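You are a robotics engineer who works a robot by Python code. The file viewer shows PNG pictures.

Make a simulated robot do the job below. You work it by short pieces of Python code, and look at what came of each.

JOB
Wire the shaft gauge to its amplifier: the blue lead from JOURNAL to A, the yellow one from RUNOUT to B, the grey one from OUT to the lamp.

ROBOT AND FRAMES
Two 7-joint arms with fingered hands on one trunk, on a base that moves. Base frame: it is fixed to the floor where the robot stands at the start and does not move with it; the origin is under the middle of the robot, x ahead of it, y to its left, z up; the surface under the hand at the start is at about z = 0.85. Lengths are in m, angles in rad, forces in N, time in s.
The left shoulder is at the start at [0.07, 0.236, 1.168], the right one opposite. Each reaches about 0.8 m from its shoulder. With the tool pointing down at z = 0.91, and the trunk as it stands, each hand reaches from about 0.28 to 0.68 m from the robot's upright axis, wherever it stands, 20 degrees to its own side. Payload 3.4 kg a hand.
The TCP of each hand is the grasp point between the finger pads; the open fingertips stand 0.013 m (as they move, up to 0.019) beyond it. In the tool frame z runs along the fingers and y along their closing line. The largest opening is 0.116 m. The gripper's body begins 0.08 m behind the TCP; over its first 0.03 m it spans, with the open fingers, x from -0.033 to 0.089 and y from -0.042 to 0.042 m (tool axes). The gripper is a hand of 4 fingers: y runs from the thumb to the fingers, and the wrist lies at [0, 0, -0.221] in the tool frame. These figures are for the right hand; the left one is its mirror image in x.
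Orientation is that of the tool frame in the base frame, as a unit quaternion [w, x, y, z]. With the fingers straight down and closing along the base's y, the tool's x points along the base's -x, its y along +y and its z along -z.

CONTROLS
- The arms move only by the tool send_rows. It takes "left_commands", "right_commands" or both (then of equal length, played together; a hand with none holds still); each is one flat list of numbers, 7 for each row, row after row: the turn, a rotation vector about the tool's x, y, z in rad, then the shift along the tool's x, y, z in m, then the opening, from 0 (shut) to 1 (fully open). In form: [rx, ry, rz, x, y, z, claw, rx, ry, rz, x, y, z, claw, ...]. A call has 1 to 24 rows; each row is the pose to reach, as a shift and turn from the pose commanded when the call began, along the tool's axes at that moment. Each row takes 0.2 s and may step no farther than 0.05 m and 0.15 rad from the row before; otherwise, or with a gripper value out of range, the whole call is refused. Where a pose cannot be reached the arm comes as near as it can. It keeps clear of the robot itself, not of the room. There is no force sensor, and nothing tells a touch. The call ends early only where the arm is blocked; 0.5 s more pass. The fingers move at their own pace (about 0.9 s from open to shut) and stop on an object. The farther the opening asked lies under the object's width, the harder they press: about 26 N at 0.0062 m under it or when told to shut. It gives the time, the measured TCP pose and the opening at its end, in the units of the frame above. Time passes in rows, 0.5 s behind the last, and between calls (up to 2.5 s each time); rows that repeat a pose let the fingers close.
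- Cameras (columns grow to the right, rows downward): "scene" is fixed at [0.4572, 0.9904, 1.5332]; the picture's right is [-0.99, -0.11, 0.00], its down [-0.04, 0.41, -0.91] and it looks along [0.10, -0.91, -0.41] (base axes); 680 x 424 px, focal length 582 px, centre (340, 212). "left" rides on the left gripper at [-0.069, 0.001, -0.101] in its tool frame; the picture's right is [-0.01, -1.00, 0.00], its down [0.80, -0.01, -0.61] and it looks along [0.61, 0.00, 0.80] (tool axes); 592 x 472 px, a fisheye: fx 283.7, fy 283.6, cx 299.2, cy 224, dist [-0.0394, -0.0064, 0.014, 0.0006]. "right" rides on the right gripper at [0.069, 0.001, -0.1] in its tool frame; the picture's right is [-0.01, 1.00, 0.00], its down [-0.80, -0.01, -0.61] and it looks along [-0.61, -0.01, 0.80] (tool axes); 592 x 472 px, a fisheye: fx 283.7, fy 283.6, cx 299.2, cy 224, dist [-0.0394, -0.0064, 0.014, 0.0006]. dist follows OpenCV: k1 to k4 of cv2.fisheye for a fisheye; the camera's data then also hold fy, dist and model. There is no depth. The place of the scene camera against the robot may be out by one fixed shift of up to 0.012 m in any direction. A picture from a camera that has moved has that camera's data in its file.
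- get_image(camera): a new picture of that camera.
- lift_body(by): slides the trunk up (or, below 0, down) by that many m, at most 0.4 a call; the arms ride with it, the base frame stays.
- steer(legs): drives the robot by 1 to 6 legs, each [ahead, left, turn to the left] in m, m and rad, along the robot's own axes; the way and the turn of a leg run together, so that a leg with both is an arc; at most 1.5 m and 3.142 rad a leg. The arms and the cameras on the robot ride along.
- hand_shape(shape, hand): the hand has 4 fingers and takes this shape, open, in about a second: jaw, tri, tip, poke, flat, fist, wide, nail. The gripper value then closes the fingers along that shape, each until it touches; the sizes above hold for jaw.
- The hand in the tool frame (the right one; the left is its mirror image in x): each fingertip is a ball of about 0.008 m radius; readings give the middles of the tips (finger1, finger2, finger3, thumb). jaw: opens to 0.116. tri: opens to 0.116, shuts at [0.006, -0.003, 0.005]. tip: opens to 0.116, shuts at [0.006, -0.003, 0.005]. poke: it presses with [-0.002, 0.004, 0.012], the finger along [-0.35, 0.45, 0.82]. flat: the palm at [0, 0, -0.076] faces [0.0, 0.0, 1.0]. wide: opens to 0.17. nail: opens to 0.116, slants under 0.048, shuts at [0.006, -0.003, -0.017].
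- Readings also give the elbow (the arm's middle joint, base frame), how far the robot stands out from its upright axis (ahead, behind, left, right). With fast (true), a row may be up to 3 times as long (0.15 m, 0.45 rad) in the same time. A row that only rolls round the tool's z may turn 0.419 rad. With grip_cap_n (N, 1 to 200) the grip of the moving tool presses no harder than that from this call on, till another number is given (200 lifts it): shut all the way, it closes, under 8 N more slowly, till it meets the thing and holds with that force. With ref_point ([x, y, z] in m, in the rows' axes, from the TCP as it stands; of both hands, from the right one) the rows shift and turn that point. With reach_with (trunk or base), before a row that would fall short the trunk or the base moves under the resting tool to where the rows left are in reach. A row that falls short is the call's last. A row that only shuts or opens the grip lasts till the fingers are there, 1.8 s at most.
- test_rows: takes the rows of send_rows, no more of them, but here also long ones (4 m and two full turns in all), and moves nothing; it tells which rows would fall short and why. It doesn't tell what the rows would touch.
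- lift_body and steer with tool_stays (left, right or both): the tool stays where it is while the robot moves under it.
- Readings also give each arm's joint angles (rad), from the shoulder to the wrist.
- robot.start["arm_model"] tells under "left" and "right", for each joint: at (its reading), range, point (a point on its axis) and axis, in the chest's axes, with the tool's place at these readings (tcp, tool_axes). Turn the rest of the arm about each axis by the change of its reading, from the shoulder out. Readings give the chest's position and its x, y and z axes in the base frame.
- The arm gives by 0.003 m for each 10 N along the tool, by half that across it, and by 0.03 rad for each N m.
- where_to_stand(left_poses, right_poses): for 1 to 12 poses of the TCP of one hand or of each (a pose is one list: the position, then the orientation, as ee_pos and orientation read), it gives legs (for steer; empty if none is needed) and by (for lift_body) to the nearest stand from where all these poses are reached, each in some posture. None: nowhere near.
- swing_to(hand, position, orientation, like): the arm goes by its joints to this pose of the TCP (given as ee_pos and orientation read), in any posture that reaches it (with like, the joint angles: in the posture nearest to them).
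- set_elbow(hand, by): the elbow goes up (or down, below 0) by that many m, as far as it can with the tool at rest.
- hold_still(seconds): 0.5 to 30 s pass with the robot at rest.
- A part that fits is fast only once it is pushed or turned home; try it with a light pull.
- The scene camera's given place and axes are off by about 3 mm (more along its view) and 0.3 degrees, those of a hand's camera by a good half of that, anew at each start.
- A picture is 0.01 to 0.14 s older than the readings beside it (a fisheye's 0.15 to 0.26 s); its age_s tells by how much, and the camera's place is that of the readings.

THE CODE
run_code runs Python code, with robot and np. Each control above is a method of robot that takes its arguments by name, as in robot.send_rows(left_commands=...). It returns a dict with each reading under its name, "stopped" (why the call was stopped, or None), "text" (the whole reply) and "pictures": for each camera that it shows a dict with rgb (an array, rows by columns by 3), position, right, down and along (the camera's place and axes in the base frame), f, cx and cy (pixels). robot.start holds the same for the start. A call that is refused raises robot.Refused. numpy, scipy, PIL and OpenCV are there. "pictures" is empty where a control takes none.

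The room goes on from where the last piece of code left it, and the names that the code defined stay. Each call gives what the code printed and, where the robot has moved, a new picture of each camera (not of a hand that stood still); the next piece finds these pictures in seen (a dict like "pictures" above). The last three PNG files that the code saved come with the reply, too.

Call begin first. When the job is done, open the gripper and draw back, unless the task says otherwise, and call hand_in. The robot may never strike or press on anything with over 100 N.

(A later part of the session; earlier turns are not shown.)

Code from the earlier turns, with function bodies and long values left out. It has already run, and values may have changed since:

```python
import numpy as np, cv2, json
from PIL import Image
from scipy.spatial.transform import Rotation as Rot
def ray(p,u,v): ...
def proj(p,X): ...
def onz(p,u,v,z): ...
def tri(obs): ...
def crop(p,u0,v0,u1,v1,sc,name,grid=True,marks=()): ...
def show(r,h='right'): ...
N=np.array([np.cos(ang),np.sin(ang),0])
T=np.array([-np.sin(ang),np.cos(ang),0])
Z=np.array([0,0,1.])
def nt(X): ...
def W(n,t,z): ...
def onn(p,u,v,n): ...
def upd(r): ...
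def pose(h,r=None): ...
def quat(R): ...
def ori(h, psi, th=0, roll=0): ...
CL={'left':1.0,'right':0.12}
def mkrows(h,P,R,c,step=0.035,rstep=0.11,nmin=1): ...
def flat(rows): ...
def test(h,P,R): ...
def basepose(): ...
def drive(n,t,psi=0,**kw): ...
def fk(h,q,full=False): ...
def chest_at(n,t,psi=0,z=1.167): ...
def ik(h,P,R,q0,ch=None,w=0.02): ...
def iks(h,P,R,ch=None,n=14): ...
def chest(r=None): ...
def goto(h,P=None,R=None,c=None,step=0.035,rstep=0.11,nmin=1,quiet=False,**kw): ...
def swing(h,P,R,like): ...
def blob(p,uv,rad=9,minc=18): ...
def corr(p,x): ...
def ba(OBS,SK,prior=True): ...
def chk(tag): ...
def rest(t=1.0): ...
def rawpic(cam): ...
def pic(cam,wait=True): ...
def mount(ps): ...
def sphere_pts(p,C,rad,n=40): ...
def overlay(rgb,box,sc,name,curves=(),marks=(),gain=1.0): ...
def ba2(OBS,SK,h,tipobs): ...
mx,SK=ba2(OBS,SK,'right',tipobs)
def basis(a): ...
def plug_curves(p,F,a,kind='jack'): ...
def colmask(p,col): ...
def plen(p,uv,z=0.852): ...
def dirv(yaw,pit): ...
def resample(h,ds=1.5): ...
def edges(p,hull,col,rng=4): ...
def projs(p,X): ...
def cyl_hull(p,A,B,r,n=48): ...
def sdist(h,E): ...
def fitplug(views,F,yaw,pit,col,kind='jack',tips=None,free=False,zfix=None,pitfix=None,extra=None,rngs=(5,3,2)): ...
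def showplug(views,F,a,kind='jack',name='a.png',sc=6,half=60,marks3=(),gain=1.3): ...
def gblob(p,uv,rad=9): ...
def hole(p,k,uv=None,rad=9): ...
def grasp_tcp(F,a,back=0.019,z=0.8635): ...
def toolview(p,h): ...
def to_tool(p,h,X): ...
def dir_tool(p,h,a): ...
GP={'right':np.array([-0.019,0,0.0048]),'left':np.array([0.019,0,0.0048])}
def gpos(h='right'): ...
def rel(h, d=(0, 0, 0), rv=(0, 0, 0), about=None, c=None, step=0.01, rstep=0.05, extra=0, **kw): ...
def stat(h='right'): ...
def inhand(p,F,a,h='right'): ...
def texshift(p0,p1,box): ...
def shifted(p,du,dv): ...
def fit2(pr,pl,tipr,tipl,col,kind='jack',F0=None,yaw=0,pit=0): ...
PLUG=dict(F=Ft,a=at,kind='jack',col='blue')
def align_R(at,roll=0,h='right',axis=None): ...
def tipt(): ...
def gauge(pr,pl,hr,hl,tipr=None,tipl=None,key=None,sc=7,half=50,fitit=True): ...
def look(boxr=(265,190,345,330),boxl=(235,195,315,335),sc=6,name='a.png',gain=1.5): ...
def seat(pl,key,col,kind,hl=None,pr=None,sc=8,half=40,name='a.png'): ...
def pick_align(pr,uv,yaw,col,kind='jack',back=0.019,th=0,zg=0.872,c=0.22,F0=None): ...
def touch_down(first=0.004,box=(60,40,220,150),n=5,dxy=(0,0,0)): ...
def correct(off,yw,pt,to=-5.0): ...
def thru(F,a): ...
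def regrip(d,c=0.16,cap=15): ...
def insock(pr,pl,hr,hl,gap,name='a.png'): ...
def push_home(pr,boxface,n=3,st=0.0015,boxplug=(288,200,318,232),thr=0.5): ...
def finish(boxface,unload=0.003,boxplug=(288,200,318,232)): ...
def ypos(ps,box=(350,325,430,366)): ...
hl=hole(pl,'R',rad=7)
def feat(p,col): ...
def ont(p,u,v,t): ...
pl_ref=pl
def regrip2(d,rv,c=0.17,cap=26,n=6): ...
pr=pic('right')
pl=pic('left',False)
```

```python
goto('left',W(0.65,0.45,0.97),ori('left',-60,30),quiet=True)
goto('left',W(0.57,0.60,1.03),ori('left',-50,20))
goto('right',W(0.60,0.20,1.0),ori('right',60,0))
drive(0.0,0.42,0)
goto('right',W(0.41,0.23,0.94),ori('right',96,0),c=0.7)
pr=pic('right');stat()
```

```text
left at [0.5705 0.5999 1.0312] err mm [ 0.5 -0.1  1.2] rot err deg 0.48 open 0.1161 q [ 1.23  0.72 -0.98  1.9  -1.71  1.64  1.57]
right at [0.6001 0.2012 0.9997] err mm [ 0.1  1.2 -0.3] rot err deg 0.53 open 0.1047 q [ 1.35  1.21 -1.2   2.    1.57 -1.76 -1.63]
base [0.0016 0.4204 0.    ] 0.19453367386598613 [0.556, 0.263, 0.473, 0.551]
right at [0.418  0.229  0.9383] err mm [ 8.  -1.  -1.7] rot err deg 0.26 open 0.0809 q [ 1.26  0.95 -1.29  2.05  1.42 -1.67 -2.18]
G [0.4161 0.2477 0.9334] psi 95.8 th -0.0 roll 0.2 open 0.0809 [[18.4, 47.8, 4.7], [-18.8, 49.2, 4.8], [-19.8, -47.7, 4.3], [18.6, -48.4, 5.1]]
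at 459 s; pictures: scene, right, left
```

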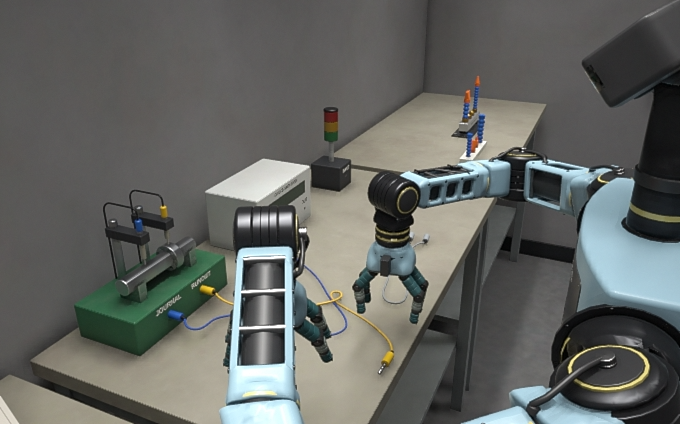

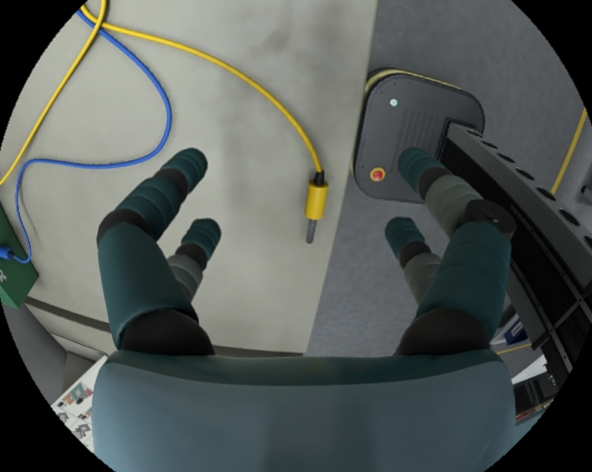

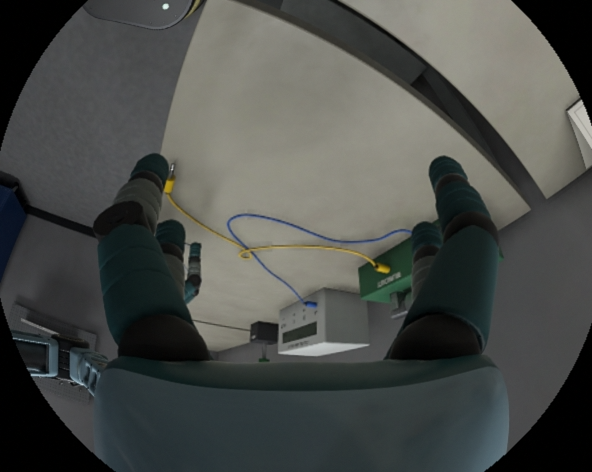

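```python
crop(pr,60,0,180,100,7,'b.png')
F,a,d,rv=pick_align(pr,(316,201),85,'yellow',zg=0.885,th=-3.5)
yaw0=np.degrees(np.arctan2(a@T,a@N))
rel('right',d,rv,c=0.22)
pr=pic('right');stat()
F,a,d,rv=pick_align(pr,None,yaw0,'yellow',zg=0.868,F0=F,th=-3.5,back=0.02)
rel('right',d,rv,step=0.005)
pr=pic('right');stat()
F,a,d,rv=pick_align(pr,None,yaw0,'yellow',zg=0.859,F0=F,th=-3.5,back=0.02)
showplug([pr],F,a,half=100,sc=5,gain=1)
```

```text
F [0.4014 0.294  0.857 ] yaw 89.7 pitch 0.0 Lb,rb [0.0275 0.007 ] med res 0.16 [54]
move [-13.4  28.7 -47.9] turn [-3.6 -0.3 -6. ]
G [0.4007 0.2746 0.8856] psi 89.9 th -3.5 roll 0.1 open 0.0251 [[19.4, 20.9, 5.3], [-18.7, 20.0, 4.4], [-18.3, -19.7, 5.7], [18.7, -20.4, 4.7]]
F [0.4005 0.2928 0.857 ] yaw 89.4 pitch -0.0 Lb,rb [0.0275 0.007 ] med res 0.3 [70]
move [  2.   -1.  -17.7] turn [-0.1 -0.3 -0.5]
G [0.4023 0.2747 0.8685] psi 89.3 th -3.6 roll -0.4 open 0.0251 [[19.4, 20.9, 5.3], [-18.7, 20.0, 4.4], [-18.3, -19.7, 5.7], [18.7, -20.4, 4.7]]
F [0.3998 0.2932 0.857 ] yaw 89.8 pitch -0.0 Lb,rb [0.0275 0.007 ] med res 0.23 [75]
move [ 0.4 -0.3 -7.9] turn [0.2 0.4 0.5]
at 464 s; pictures: scene, right, b.png, a.png
```

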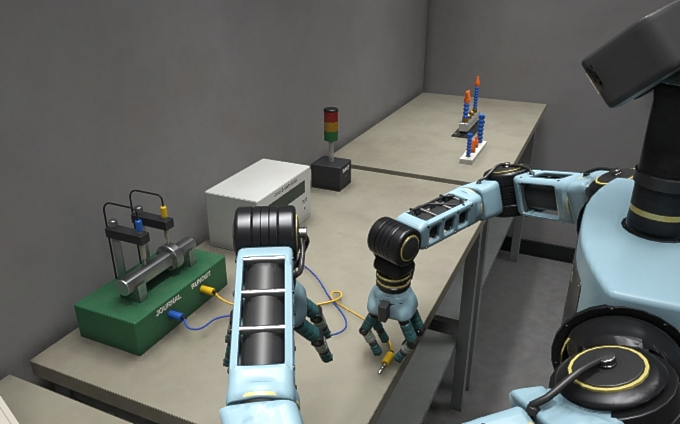

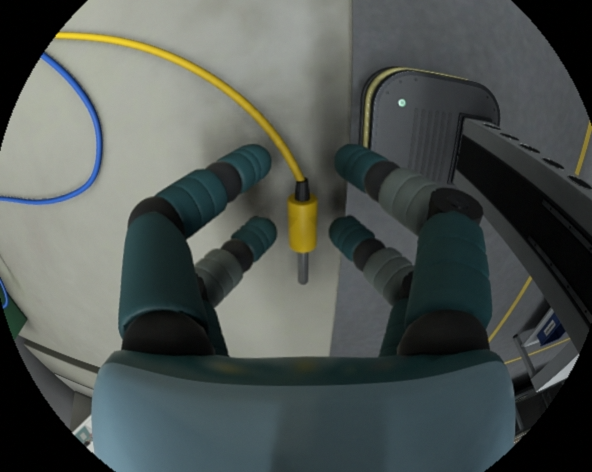

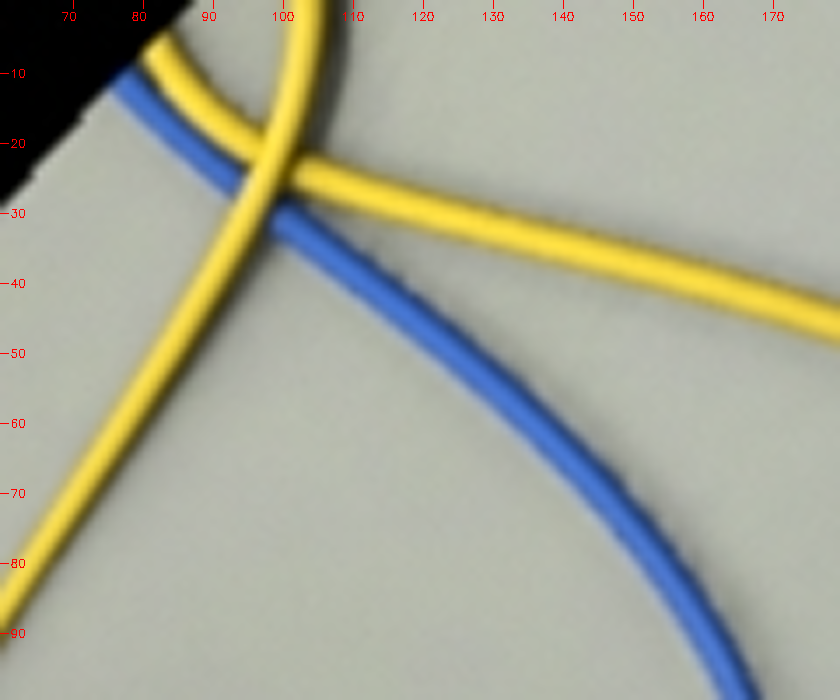

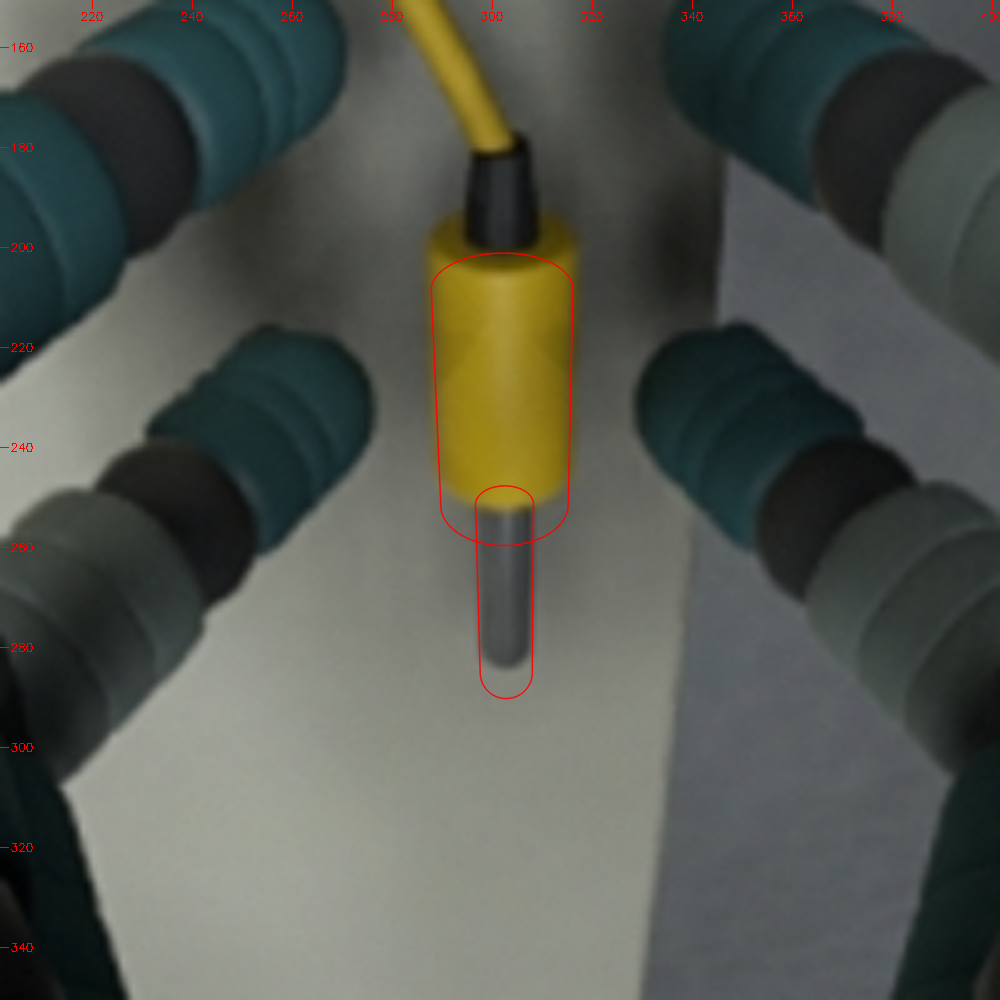

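```python
F,a,d,rv=pick_align(pr,None,yaw0,'yellow',zg=0.867,F0=F-a*0.0045,th=-3.5,back=0.02)
print('edge',nt(onz(pr,343,225,0.85)),nt(onz(pr,333,310,0.85)))
rel('right',d+N*0.0007,rv,c=0.16)
pr=pic('right');stat()
F,a,d,rv=pick_align(pr,None,yaw0,'yellow',zg=0.859,F0=F,th=-3.5,back=0.02)
showplug([pr],F,a,half=100,sc=5,gain=1)
```

```text
F [0.3998 0.288  0.857 ] yaw 89.8 pitch -0.0 Lb,rb [0.0275 0.007 ] med res 0.21 [95]
move [ 0.4 -5.5  0.1] turn [0.2 0.4 0.4]
edge [0.3775 0.2808 0.85  ] [0.3786 0.3539 0.85  ]
G [0.4039 0.2694 0.8678] psi 89.9 th -3.5 roll 0.3 open 0.0194 [[19.2, 16.7, 5.5], [-19.2, 17.5, 4.3], [-20.2, -17.1, 4.8], [18.7, -16.6, 3.8]]
F [0.4038 0.2883 0.857 ] yaw 89.5 pitch -0.0 Lb,rb [0.0275 0.007 ] med res 0.33 [92]
move [ 0.2  0.1 -9.5] turn [-0.1 -0.3 -0.2]
at 465 s; pictures: scene, right, a.png
```

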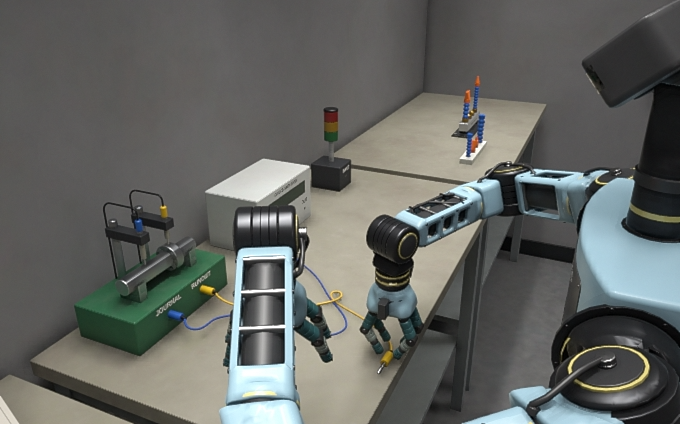

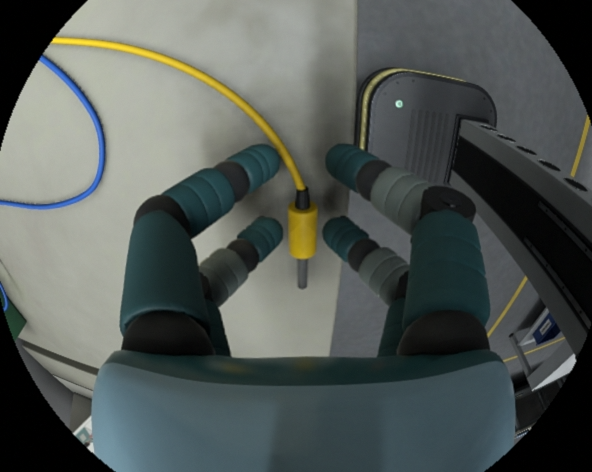

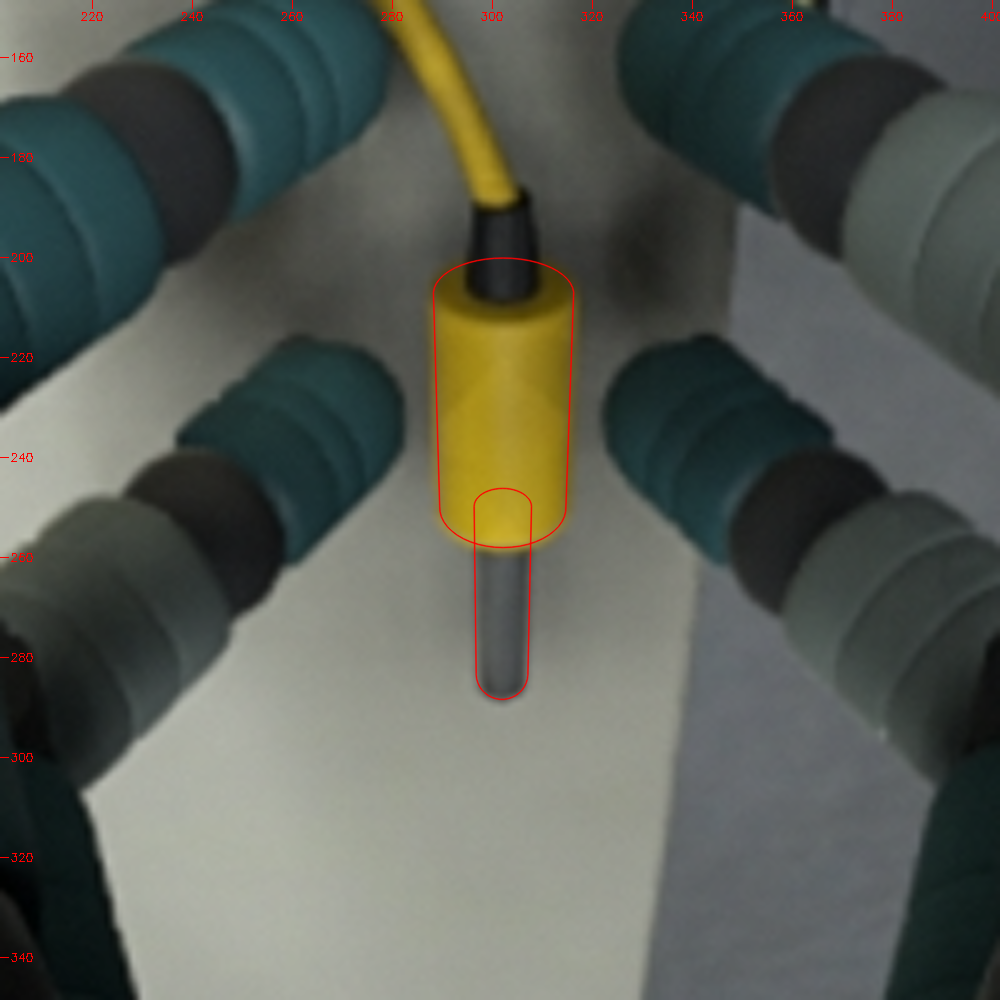

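```python
pr=touch_down(0.0065,box=(70,25,200,150),n=4);stat()
rel('right',[0,0,-0.0008])
rel('right',c=0.0,extra=4,grip_cap_n=5)
pa=pic('right');stat()
rel('right',c=0.0,extra=3,grip_cap_n=15)
pb=pic('right');stat()
rel('right',W(0.01,0,0.03),step=0.008)
pr=pic('right');stat()
Image.fromarray(np.hstack([overlay(p['rgb'],(255,120,355,310),5,None,gain=1.2) for p in(pa,pb,pr)])).save('a.png')
```

```text
Gz 0.8612 shift [-0.5  -2.06]
  Gz 0.8605 shift [-1.44  0.16]
  Gz 0.8600 shift [-0.37  0.56]
  Gz 0.8599 shift [-0.4  0.3]
G [0.4029 0.2694 0.8599] psi 89.8 th -3.1 roll 0.1 open 0.019 [[19.2, 16.7, 5.5], [-18.9, 17.8, 4.6], [-18.7, -17.0, 5.5], [18.7, -16.6, 3.8]]
G [0.403  0.2693 0.8597] psi 90.0 th -3.1 roll 0.1 open 0.0 [[18.6, 6.3, 6.0], [-19.6, 12.1, 3.6], [-18.8, -13.6, 4.0], [19.5, -5.6, 6.0]]
G [0.4045 0.2697 0.8585] psi 89.8 th -3.1 roll 0.1 open 0.0 [[19.3, 5.4, 6.3], [-19.2, 10.9, 3.4], [-18.8, -13.6, 4.0], [18.9, -5.3, 5.1]]
G [0.4127 0.2681 0.8873] psi 89.9 th -3.4 roll 0.4 open 0.0 [[19.3, 5.4, 6.3], [-19.2, 10.9, 3.4], [-18.8, -13.6, 4.0], [18.9, -5.3, 5.1]]
at 481 s; pictures: scene, right, a.png
```

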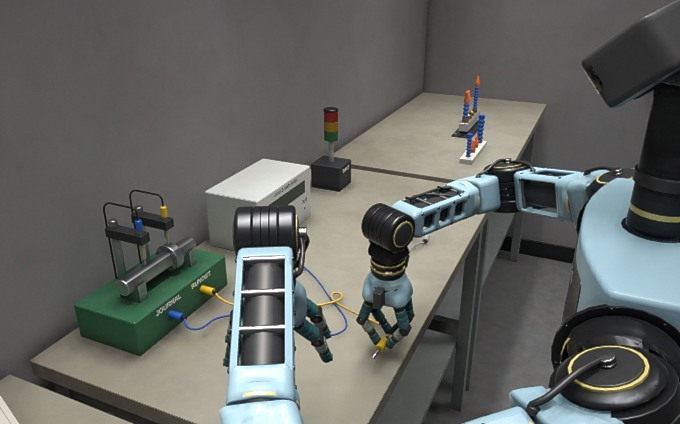

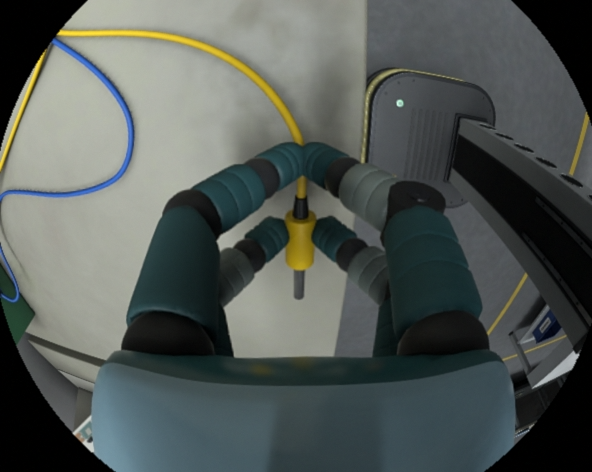

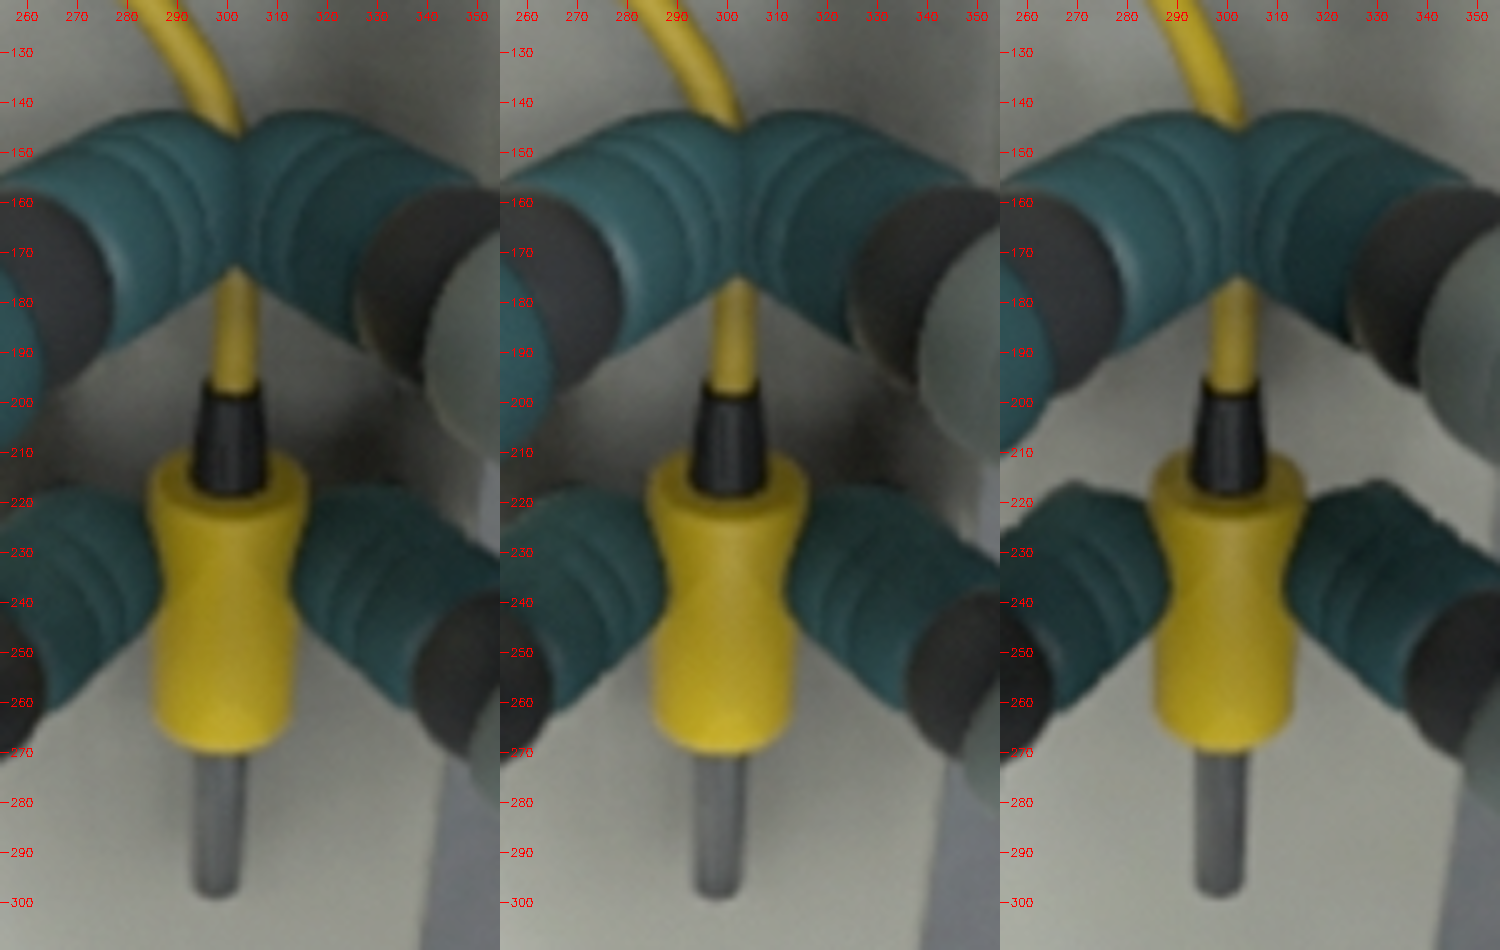

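```python
goto('right',W(0.47,0.20,0.945),ori('right',60,-3),step=0.015,rstep=0.07,quiet=True)
goto('right',W(0.56,0.08,0.95),ori('right',0,-3),step=0.015,rstep=0.07)
ps=pic('scene');crop(ps,230,220,440,380,5,'a.png')
drive(0.12,0.25,12,tool_stays='right')
rest();stat()
```

```text
right at [0.5593 0.0807 0.9496] err mm [-0.7  0.7 -0.4] rot err deg 0.14 open 0.0 q [ 1.34  0.81 -1.21  1.19  1.37 -1.73 -1.22]
base [0.1139 0.2525 0.    ] 11.59639379696937 [0.56, 0.263, 0.472, 0.547]
G [0.5765 0.0782 0.9438] psi -0.2 th -3.3 roll 0.3 open 0.0 [[19.3, 5.4, 6.3], [-19.2, 10.9, 3.4], [-18.7, -12.1, 3.9], [18.9, -5.3, 5.1]]
at 496 s; pictures: scene, right, left, a.png
```

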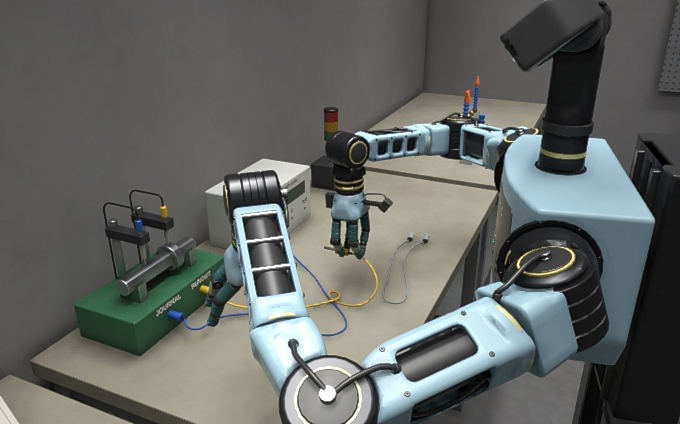

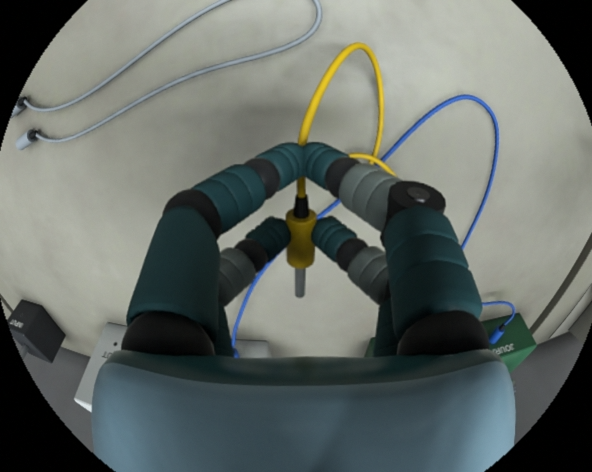

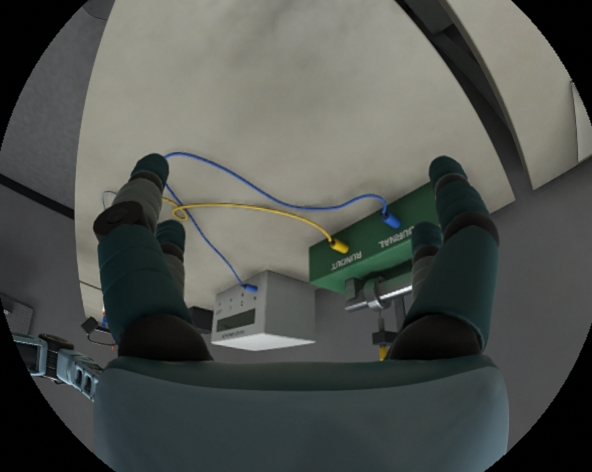

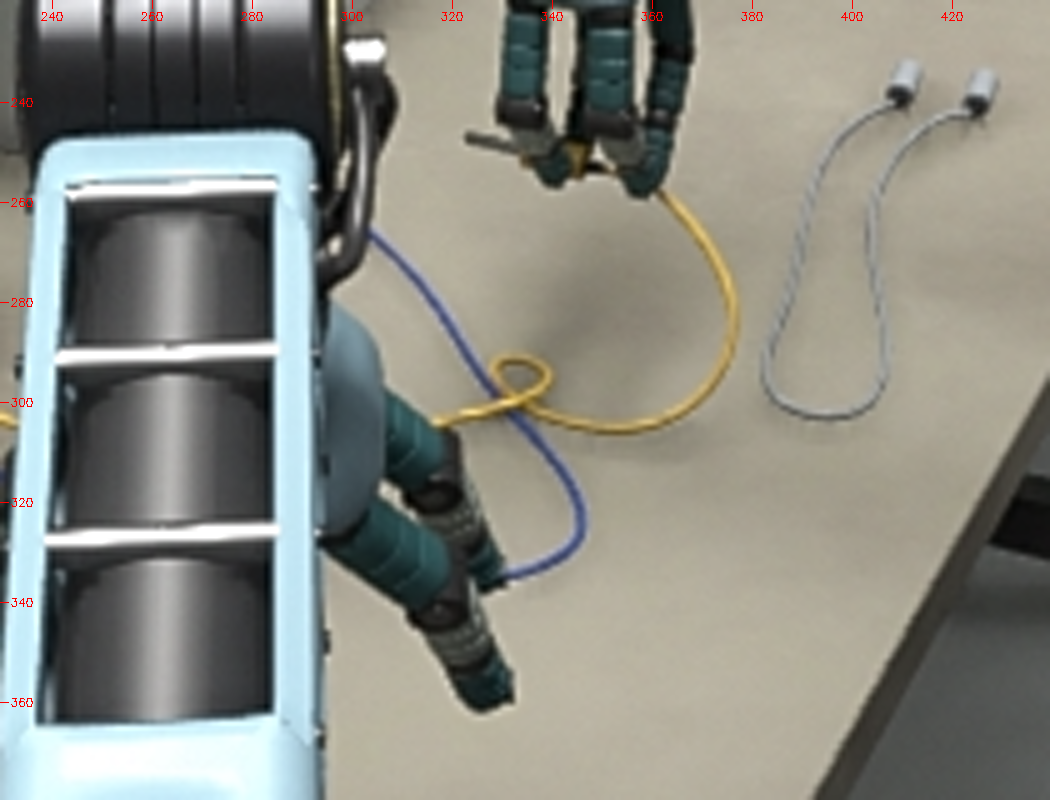

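```python
goto('right',W(0.62,0.07,0.935),ori('right',1,-3),step=0.015,quiet=True)
drive(0.12,0.115,12)
goto('right',W(0.675,-0.067,0.91),ori('right',1,-3),step=0.015)
goto('left',W(0.64,0.20,0.97),ori('left',-60,30),quiet=True)
goto('left',W(0.70,0.085,0.92),ori('left',-62,35))
pr=pic('right');pl=pic('left',False);stat()
crop(pr,250,170,360,320,6,'a.png')
overlay(pl['rgb'],(200,190,360,310),6,'b.png',gain=1.4);0
```

```text
base [0.1221 0.1123 0.    ] 12.054760033074029 [0.56, 0.263, 0.471, 0.533]
right at [ 0.6738 -0.0681  0.9105] err mm [-1.2 -1.1  0.5] rot err deg 0.24 open 0.0 q [ 1.21  0.93 -1.23  1.57  1.4  -1.65 -0.78]
left at [0.6994 0.0859 0.92  ] err mm [-0.6  0.9  0. ] rot err deg 0.28 open 0.1161 q [ 1.15 -0.   -1.17  1.06 -1.92  1.11  1.19]
G [ 0.6934 -0.0677  0.9048] psi 1.2 th -3.0 roll 0.0 open 0.0 [[19.3, 5.4, 6.3], [-19.2, 10.9, 3.4], [-18.7, -12.1, 3.9], [18.9, -5.3, 5.1]]
at 505 s; pictures: scene, right, left, a.png, b.png
```

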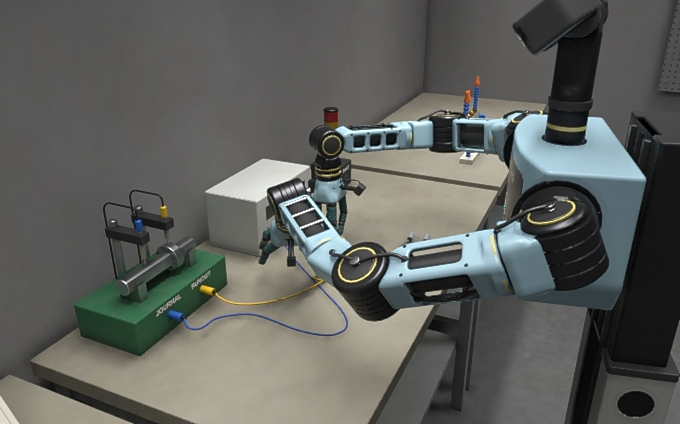

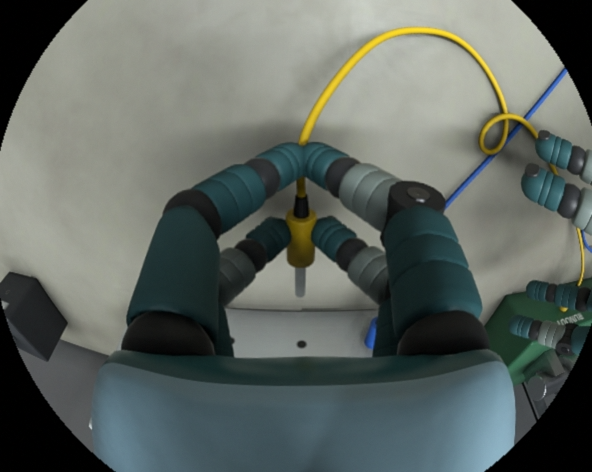

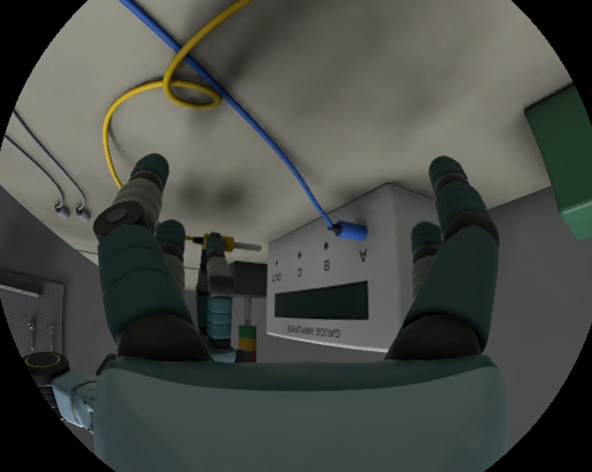

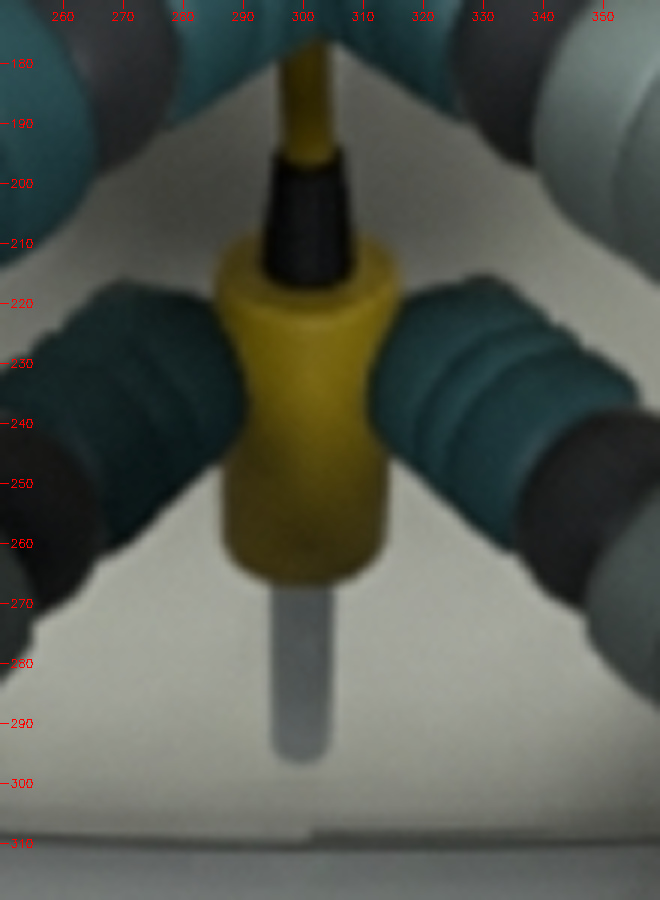

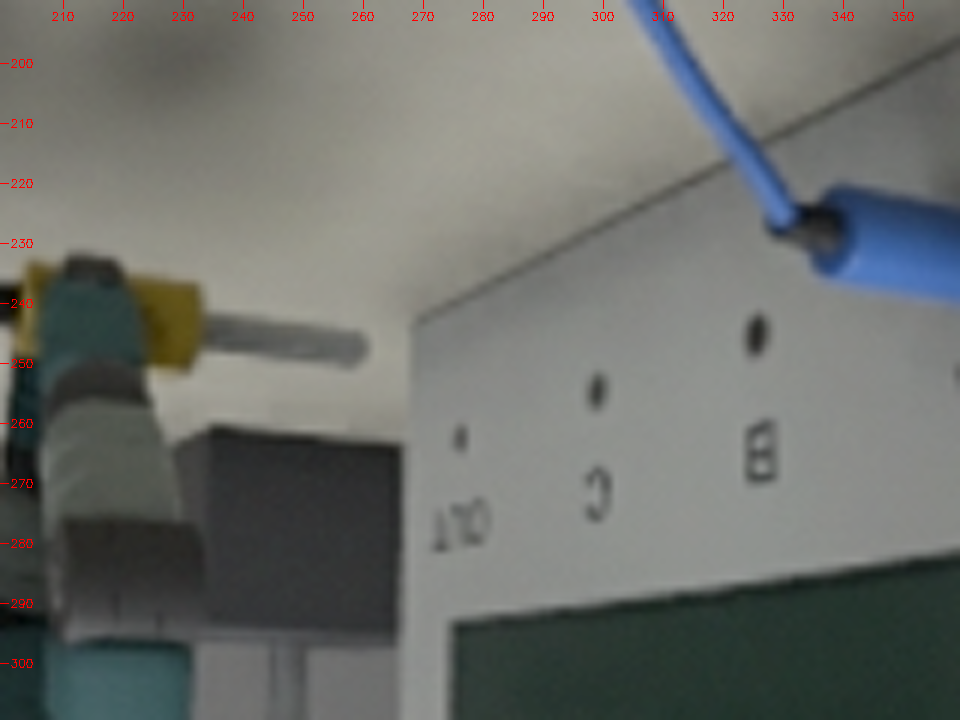

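```python
F,a,pr2,pl2=fit2(pr,pl,(299.7,291.7),(258,247.7),'yellow',yaw=0.0,pit=0.0)
Ft,at=inhand(pr2,F,a);PLUG.update(F=Ft,a=at)
Ri=align_R(PLUG['a'])
Pi=SK['B']-N*0.018-Ri@tipt()
goto('right',Pi,Ri,step=0.007)
pr=pic('right');pl=pic('left',False);stat()
hr=hole(pr,'B');hl=hole(pl,'B',rad=7);print(hr,hl)
off,yw,pt=gauge(pr,pl,hr[0],hl[0],(299.7,291.7),None)
overlay(pl['rgb'],(250,200,360,290),8,'b.png',gain=1.3);0
```

```text
tip [ 0.7391 -0.0683  0.9011] [[-0.0, -0.8], [0.3, 0.4]]
F [ 0.7122 -0.0684  0.9013] yaw 0.2 pitch -0.2 Lb,rb [0.0275 0.007 ] med res 0.18 [75, 38]
  pinch is 18.8 mm behind front; axis off the pinch (tool)  [-0.1 -1.2  3.3] axis in tool [-0.9987 -0.0145 -0.0482]
right at [ 0.7327 -0.0642  0.8991] err mm [0.2 1.9 0.1] rot err deg 0.16 open 0.0 q [ 1.25  0.75 -1.24  1.22  1.34 -1.63 -0.95]
G [ 0.7512 -0.0642  0.8933] psi 0.9 th -2.7 roll 0.1 open 0.0 [[19.3, 5.4, 6.3], [-19.2, 10.9, 3.4], [-18.7, -12.1, 3.9], [18.9, -5.3, 5.1]]
(array([299.251, 312.237]), np.float64(10.39126146450274)) (array([325.6508, 245.3174]), np.float64(4.919981708128352))
hole [ 0.8171 -0.0668  0.8894] [[-0.0, -0.0], [0.0, 0.0]]
F [ 0.7695 -0.0667  0.8895] yaw 0.1 pitch -0.0 Lb,rb [0.0275 0.007 ] med res 0.22 [75, 28]
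TIP minus hole (n,t,z) mm [-17.5   0.2   0.2]  body front [-47.5   0.1   0.2]
  pinch is 19.4 mm behind front; axis off the pinch (tool)  [-0.1 -1.1  3.3] axis in tool [-0.9987 -0.0139 -0.0484]
at 508 s; pictures: scene, right, a.png, b.png
```

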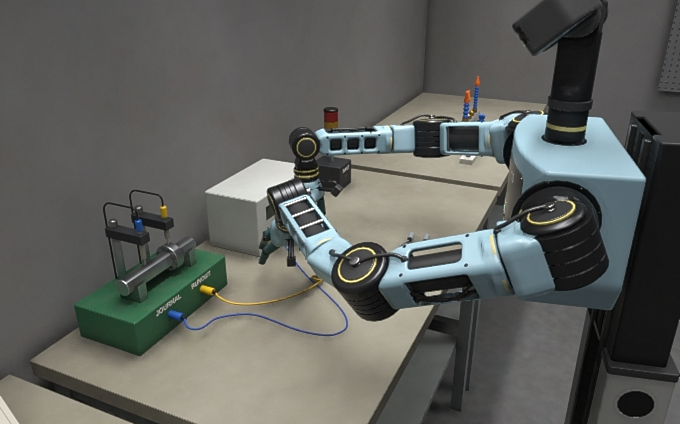

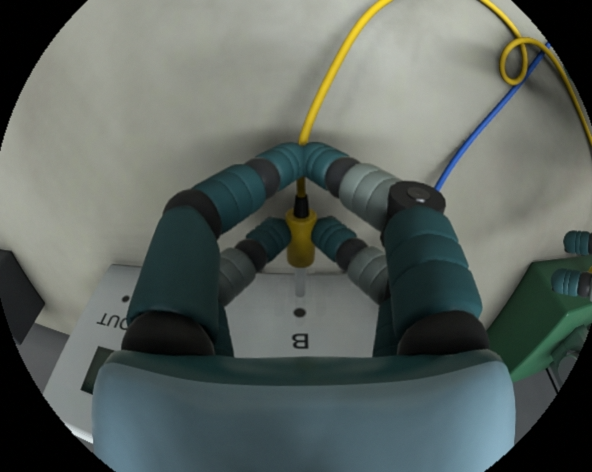

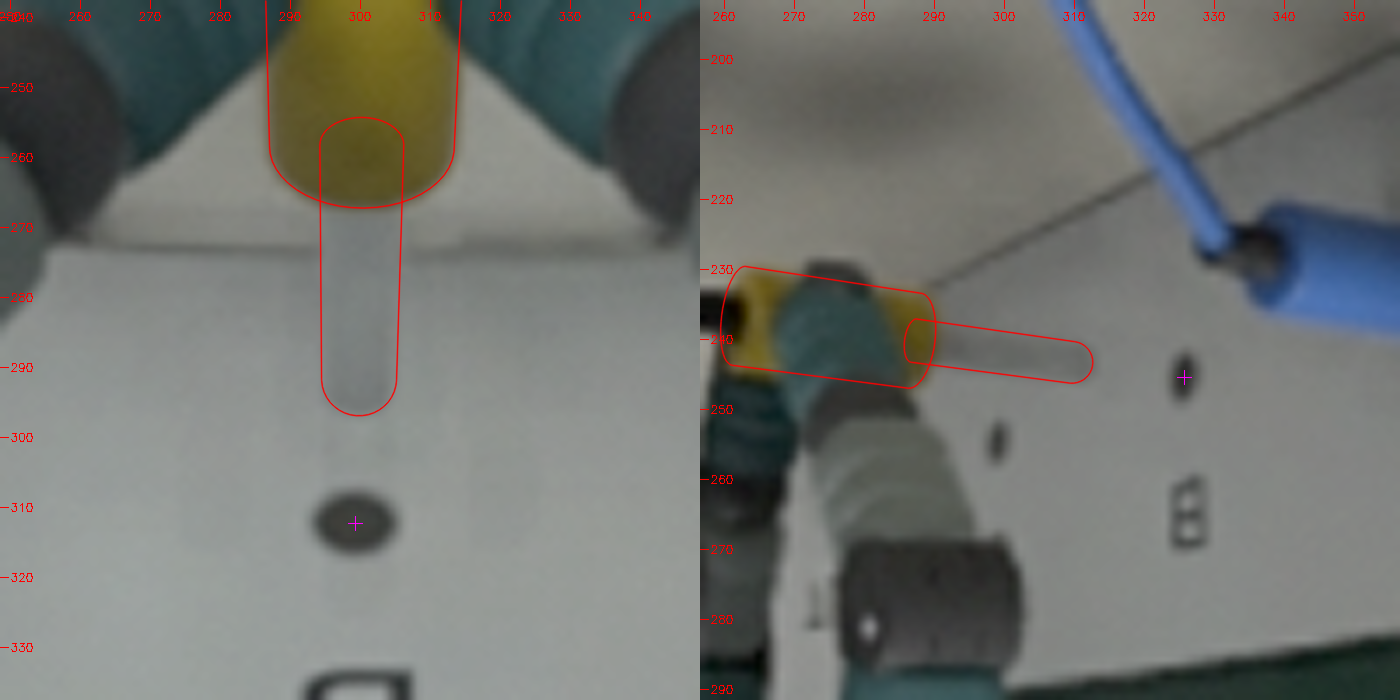

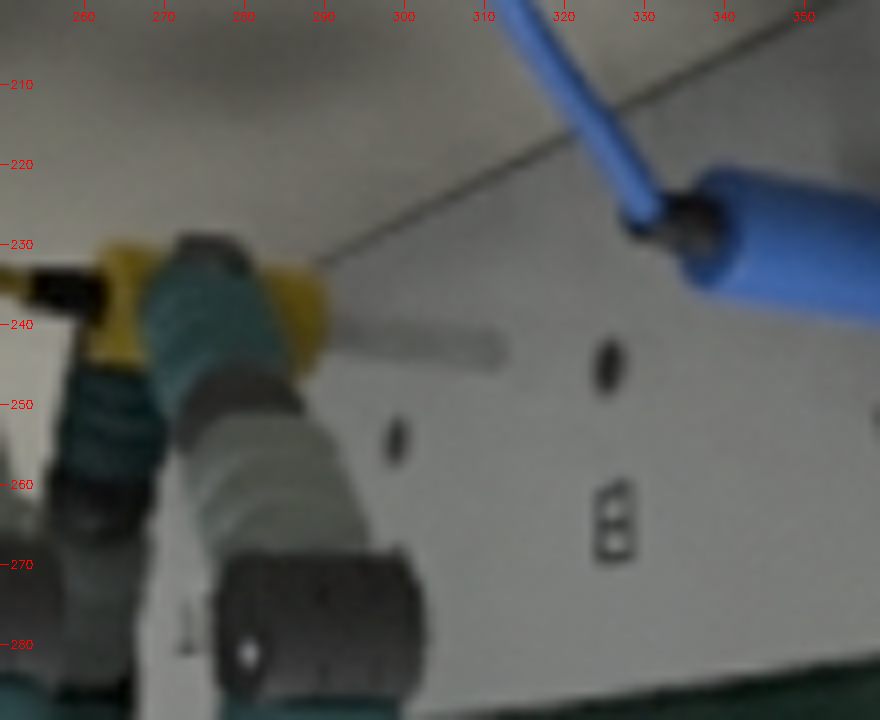

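```python
correct(off,yw,pt)
pr,pl=look((260,240,340,330),(265,200,345,290),7,'a.png',1.2)
rel('right',N*0.017,step=0.002)
pr,pl=look((265,170,345,330),(265,180,345,340),5,'b.png',1.2)
```

```text
G [ 0.7621 -0.0642  0.8931] psi 0.9 th -2.7 roll 0.1 open 0.0 [[19.3, 5.4, 6.3], [-19.2, 10.9, 3.4], [-18.7, -12.1, 3.9], [18.9, -5.3, 5.1]]
G [ 0.7803 -0.065   0.8942] psi 0.9 th -2.8 roll 0.0 open 0.0 [[19.3, 5.4, 6.3], [-19.2, 10.9, 3.4], [-18.7, -12.1, 3.9], [18.9, -5.3, 5.1]]
at 513 s; pictures: scene, right, a.png, b.png
```

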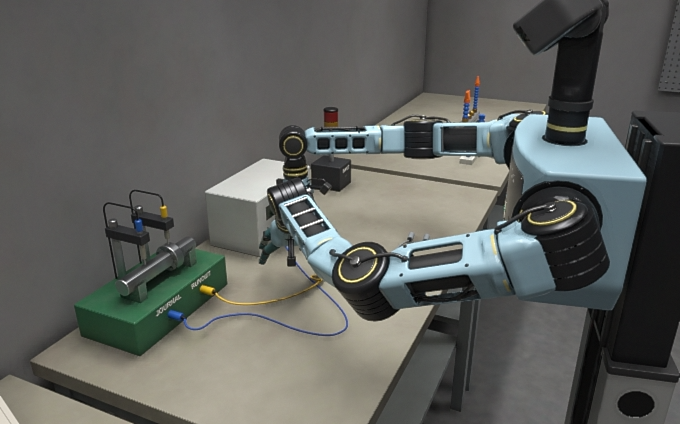

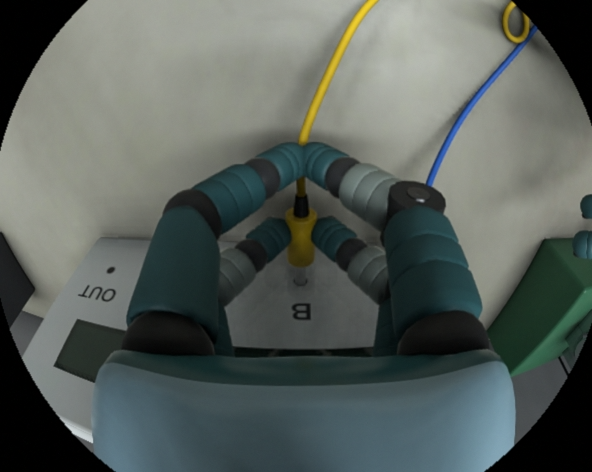

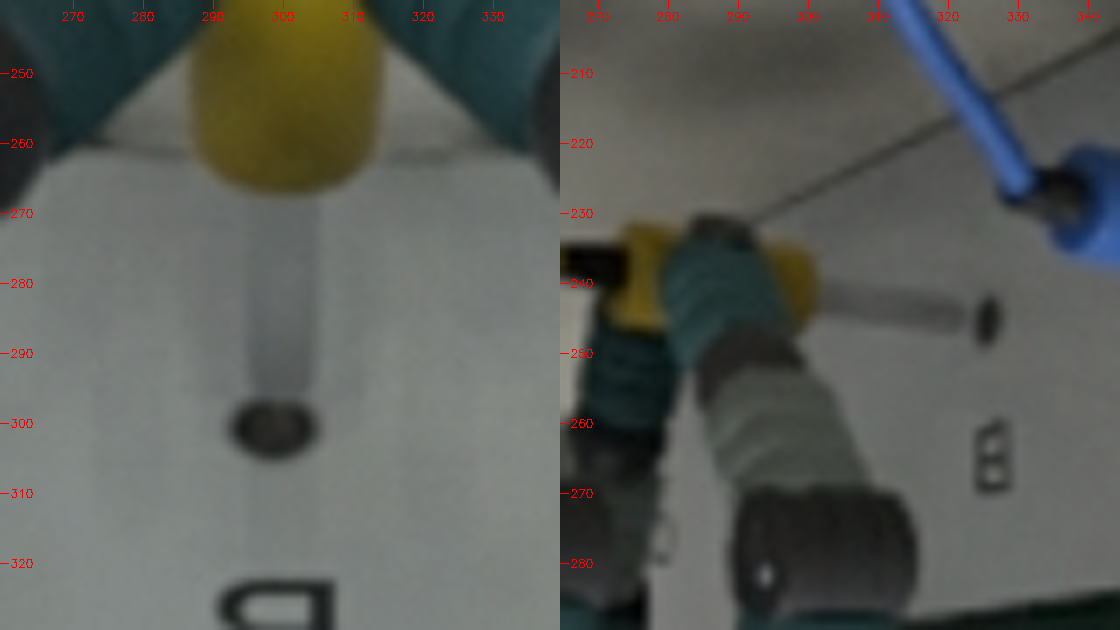

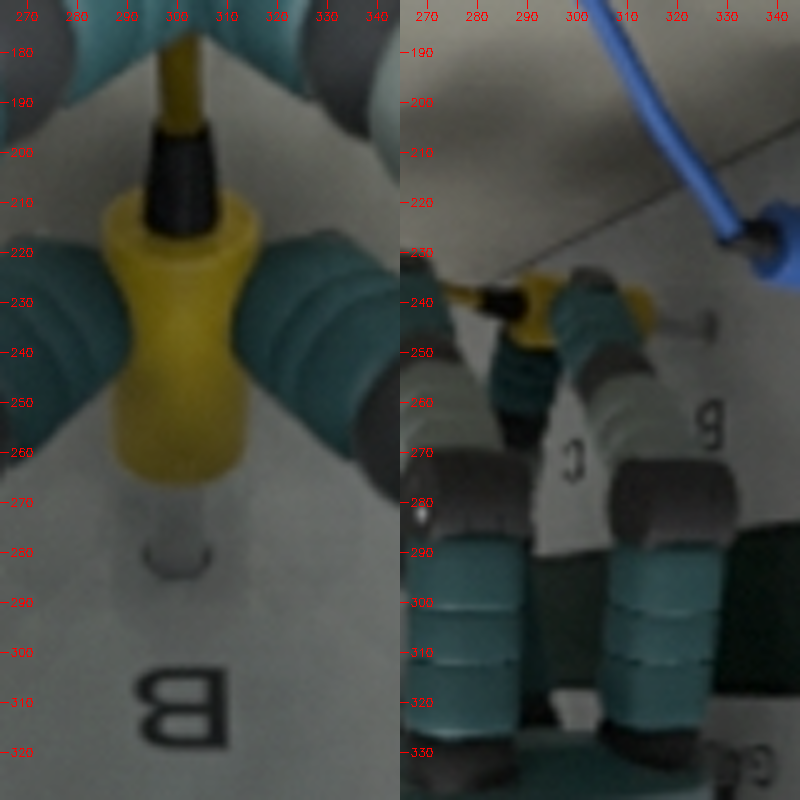

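```python
pl_ref=pl
p0=pr
rel('right',N*0.0025,step=0.001)
pr=pic('right');print('face',texshift(p0,pr,(280,305,325,335)),'plug',texshift(p0,pr,(288,200,318,232)))
regrip2(W(-0.002,-0.0008,-0.0038),-T*np.radians(13)-Z*np.radians(0.8),cap=26)
pr,pl=look((265,170,345,330),(265,180,345,340),5,'b.png',1.2)
```

```text
face [-0.52 -3.09] plug [0.13 0.09]
G [ 0.7816 -0.066   0.889 ] psi -0.1 th 10.2 roll 0.0 open 0.0 [[19.0, 8.8, 6.1], [-19.2, 11.1, 4.2], [-18.9, -11.7, 4.2], [19.4, -6.8, 5.2]]
at 520 s; pictures: scene, right, b.png
```

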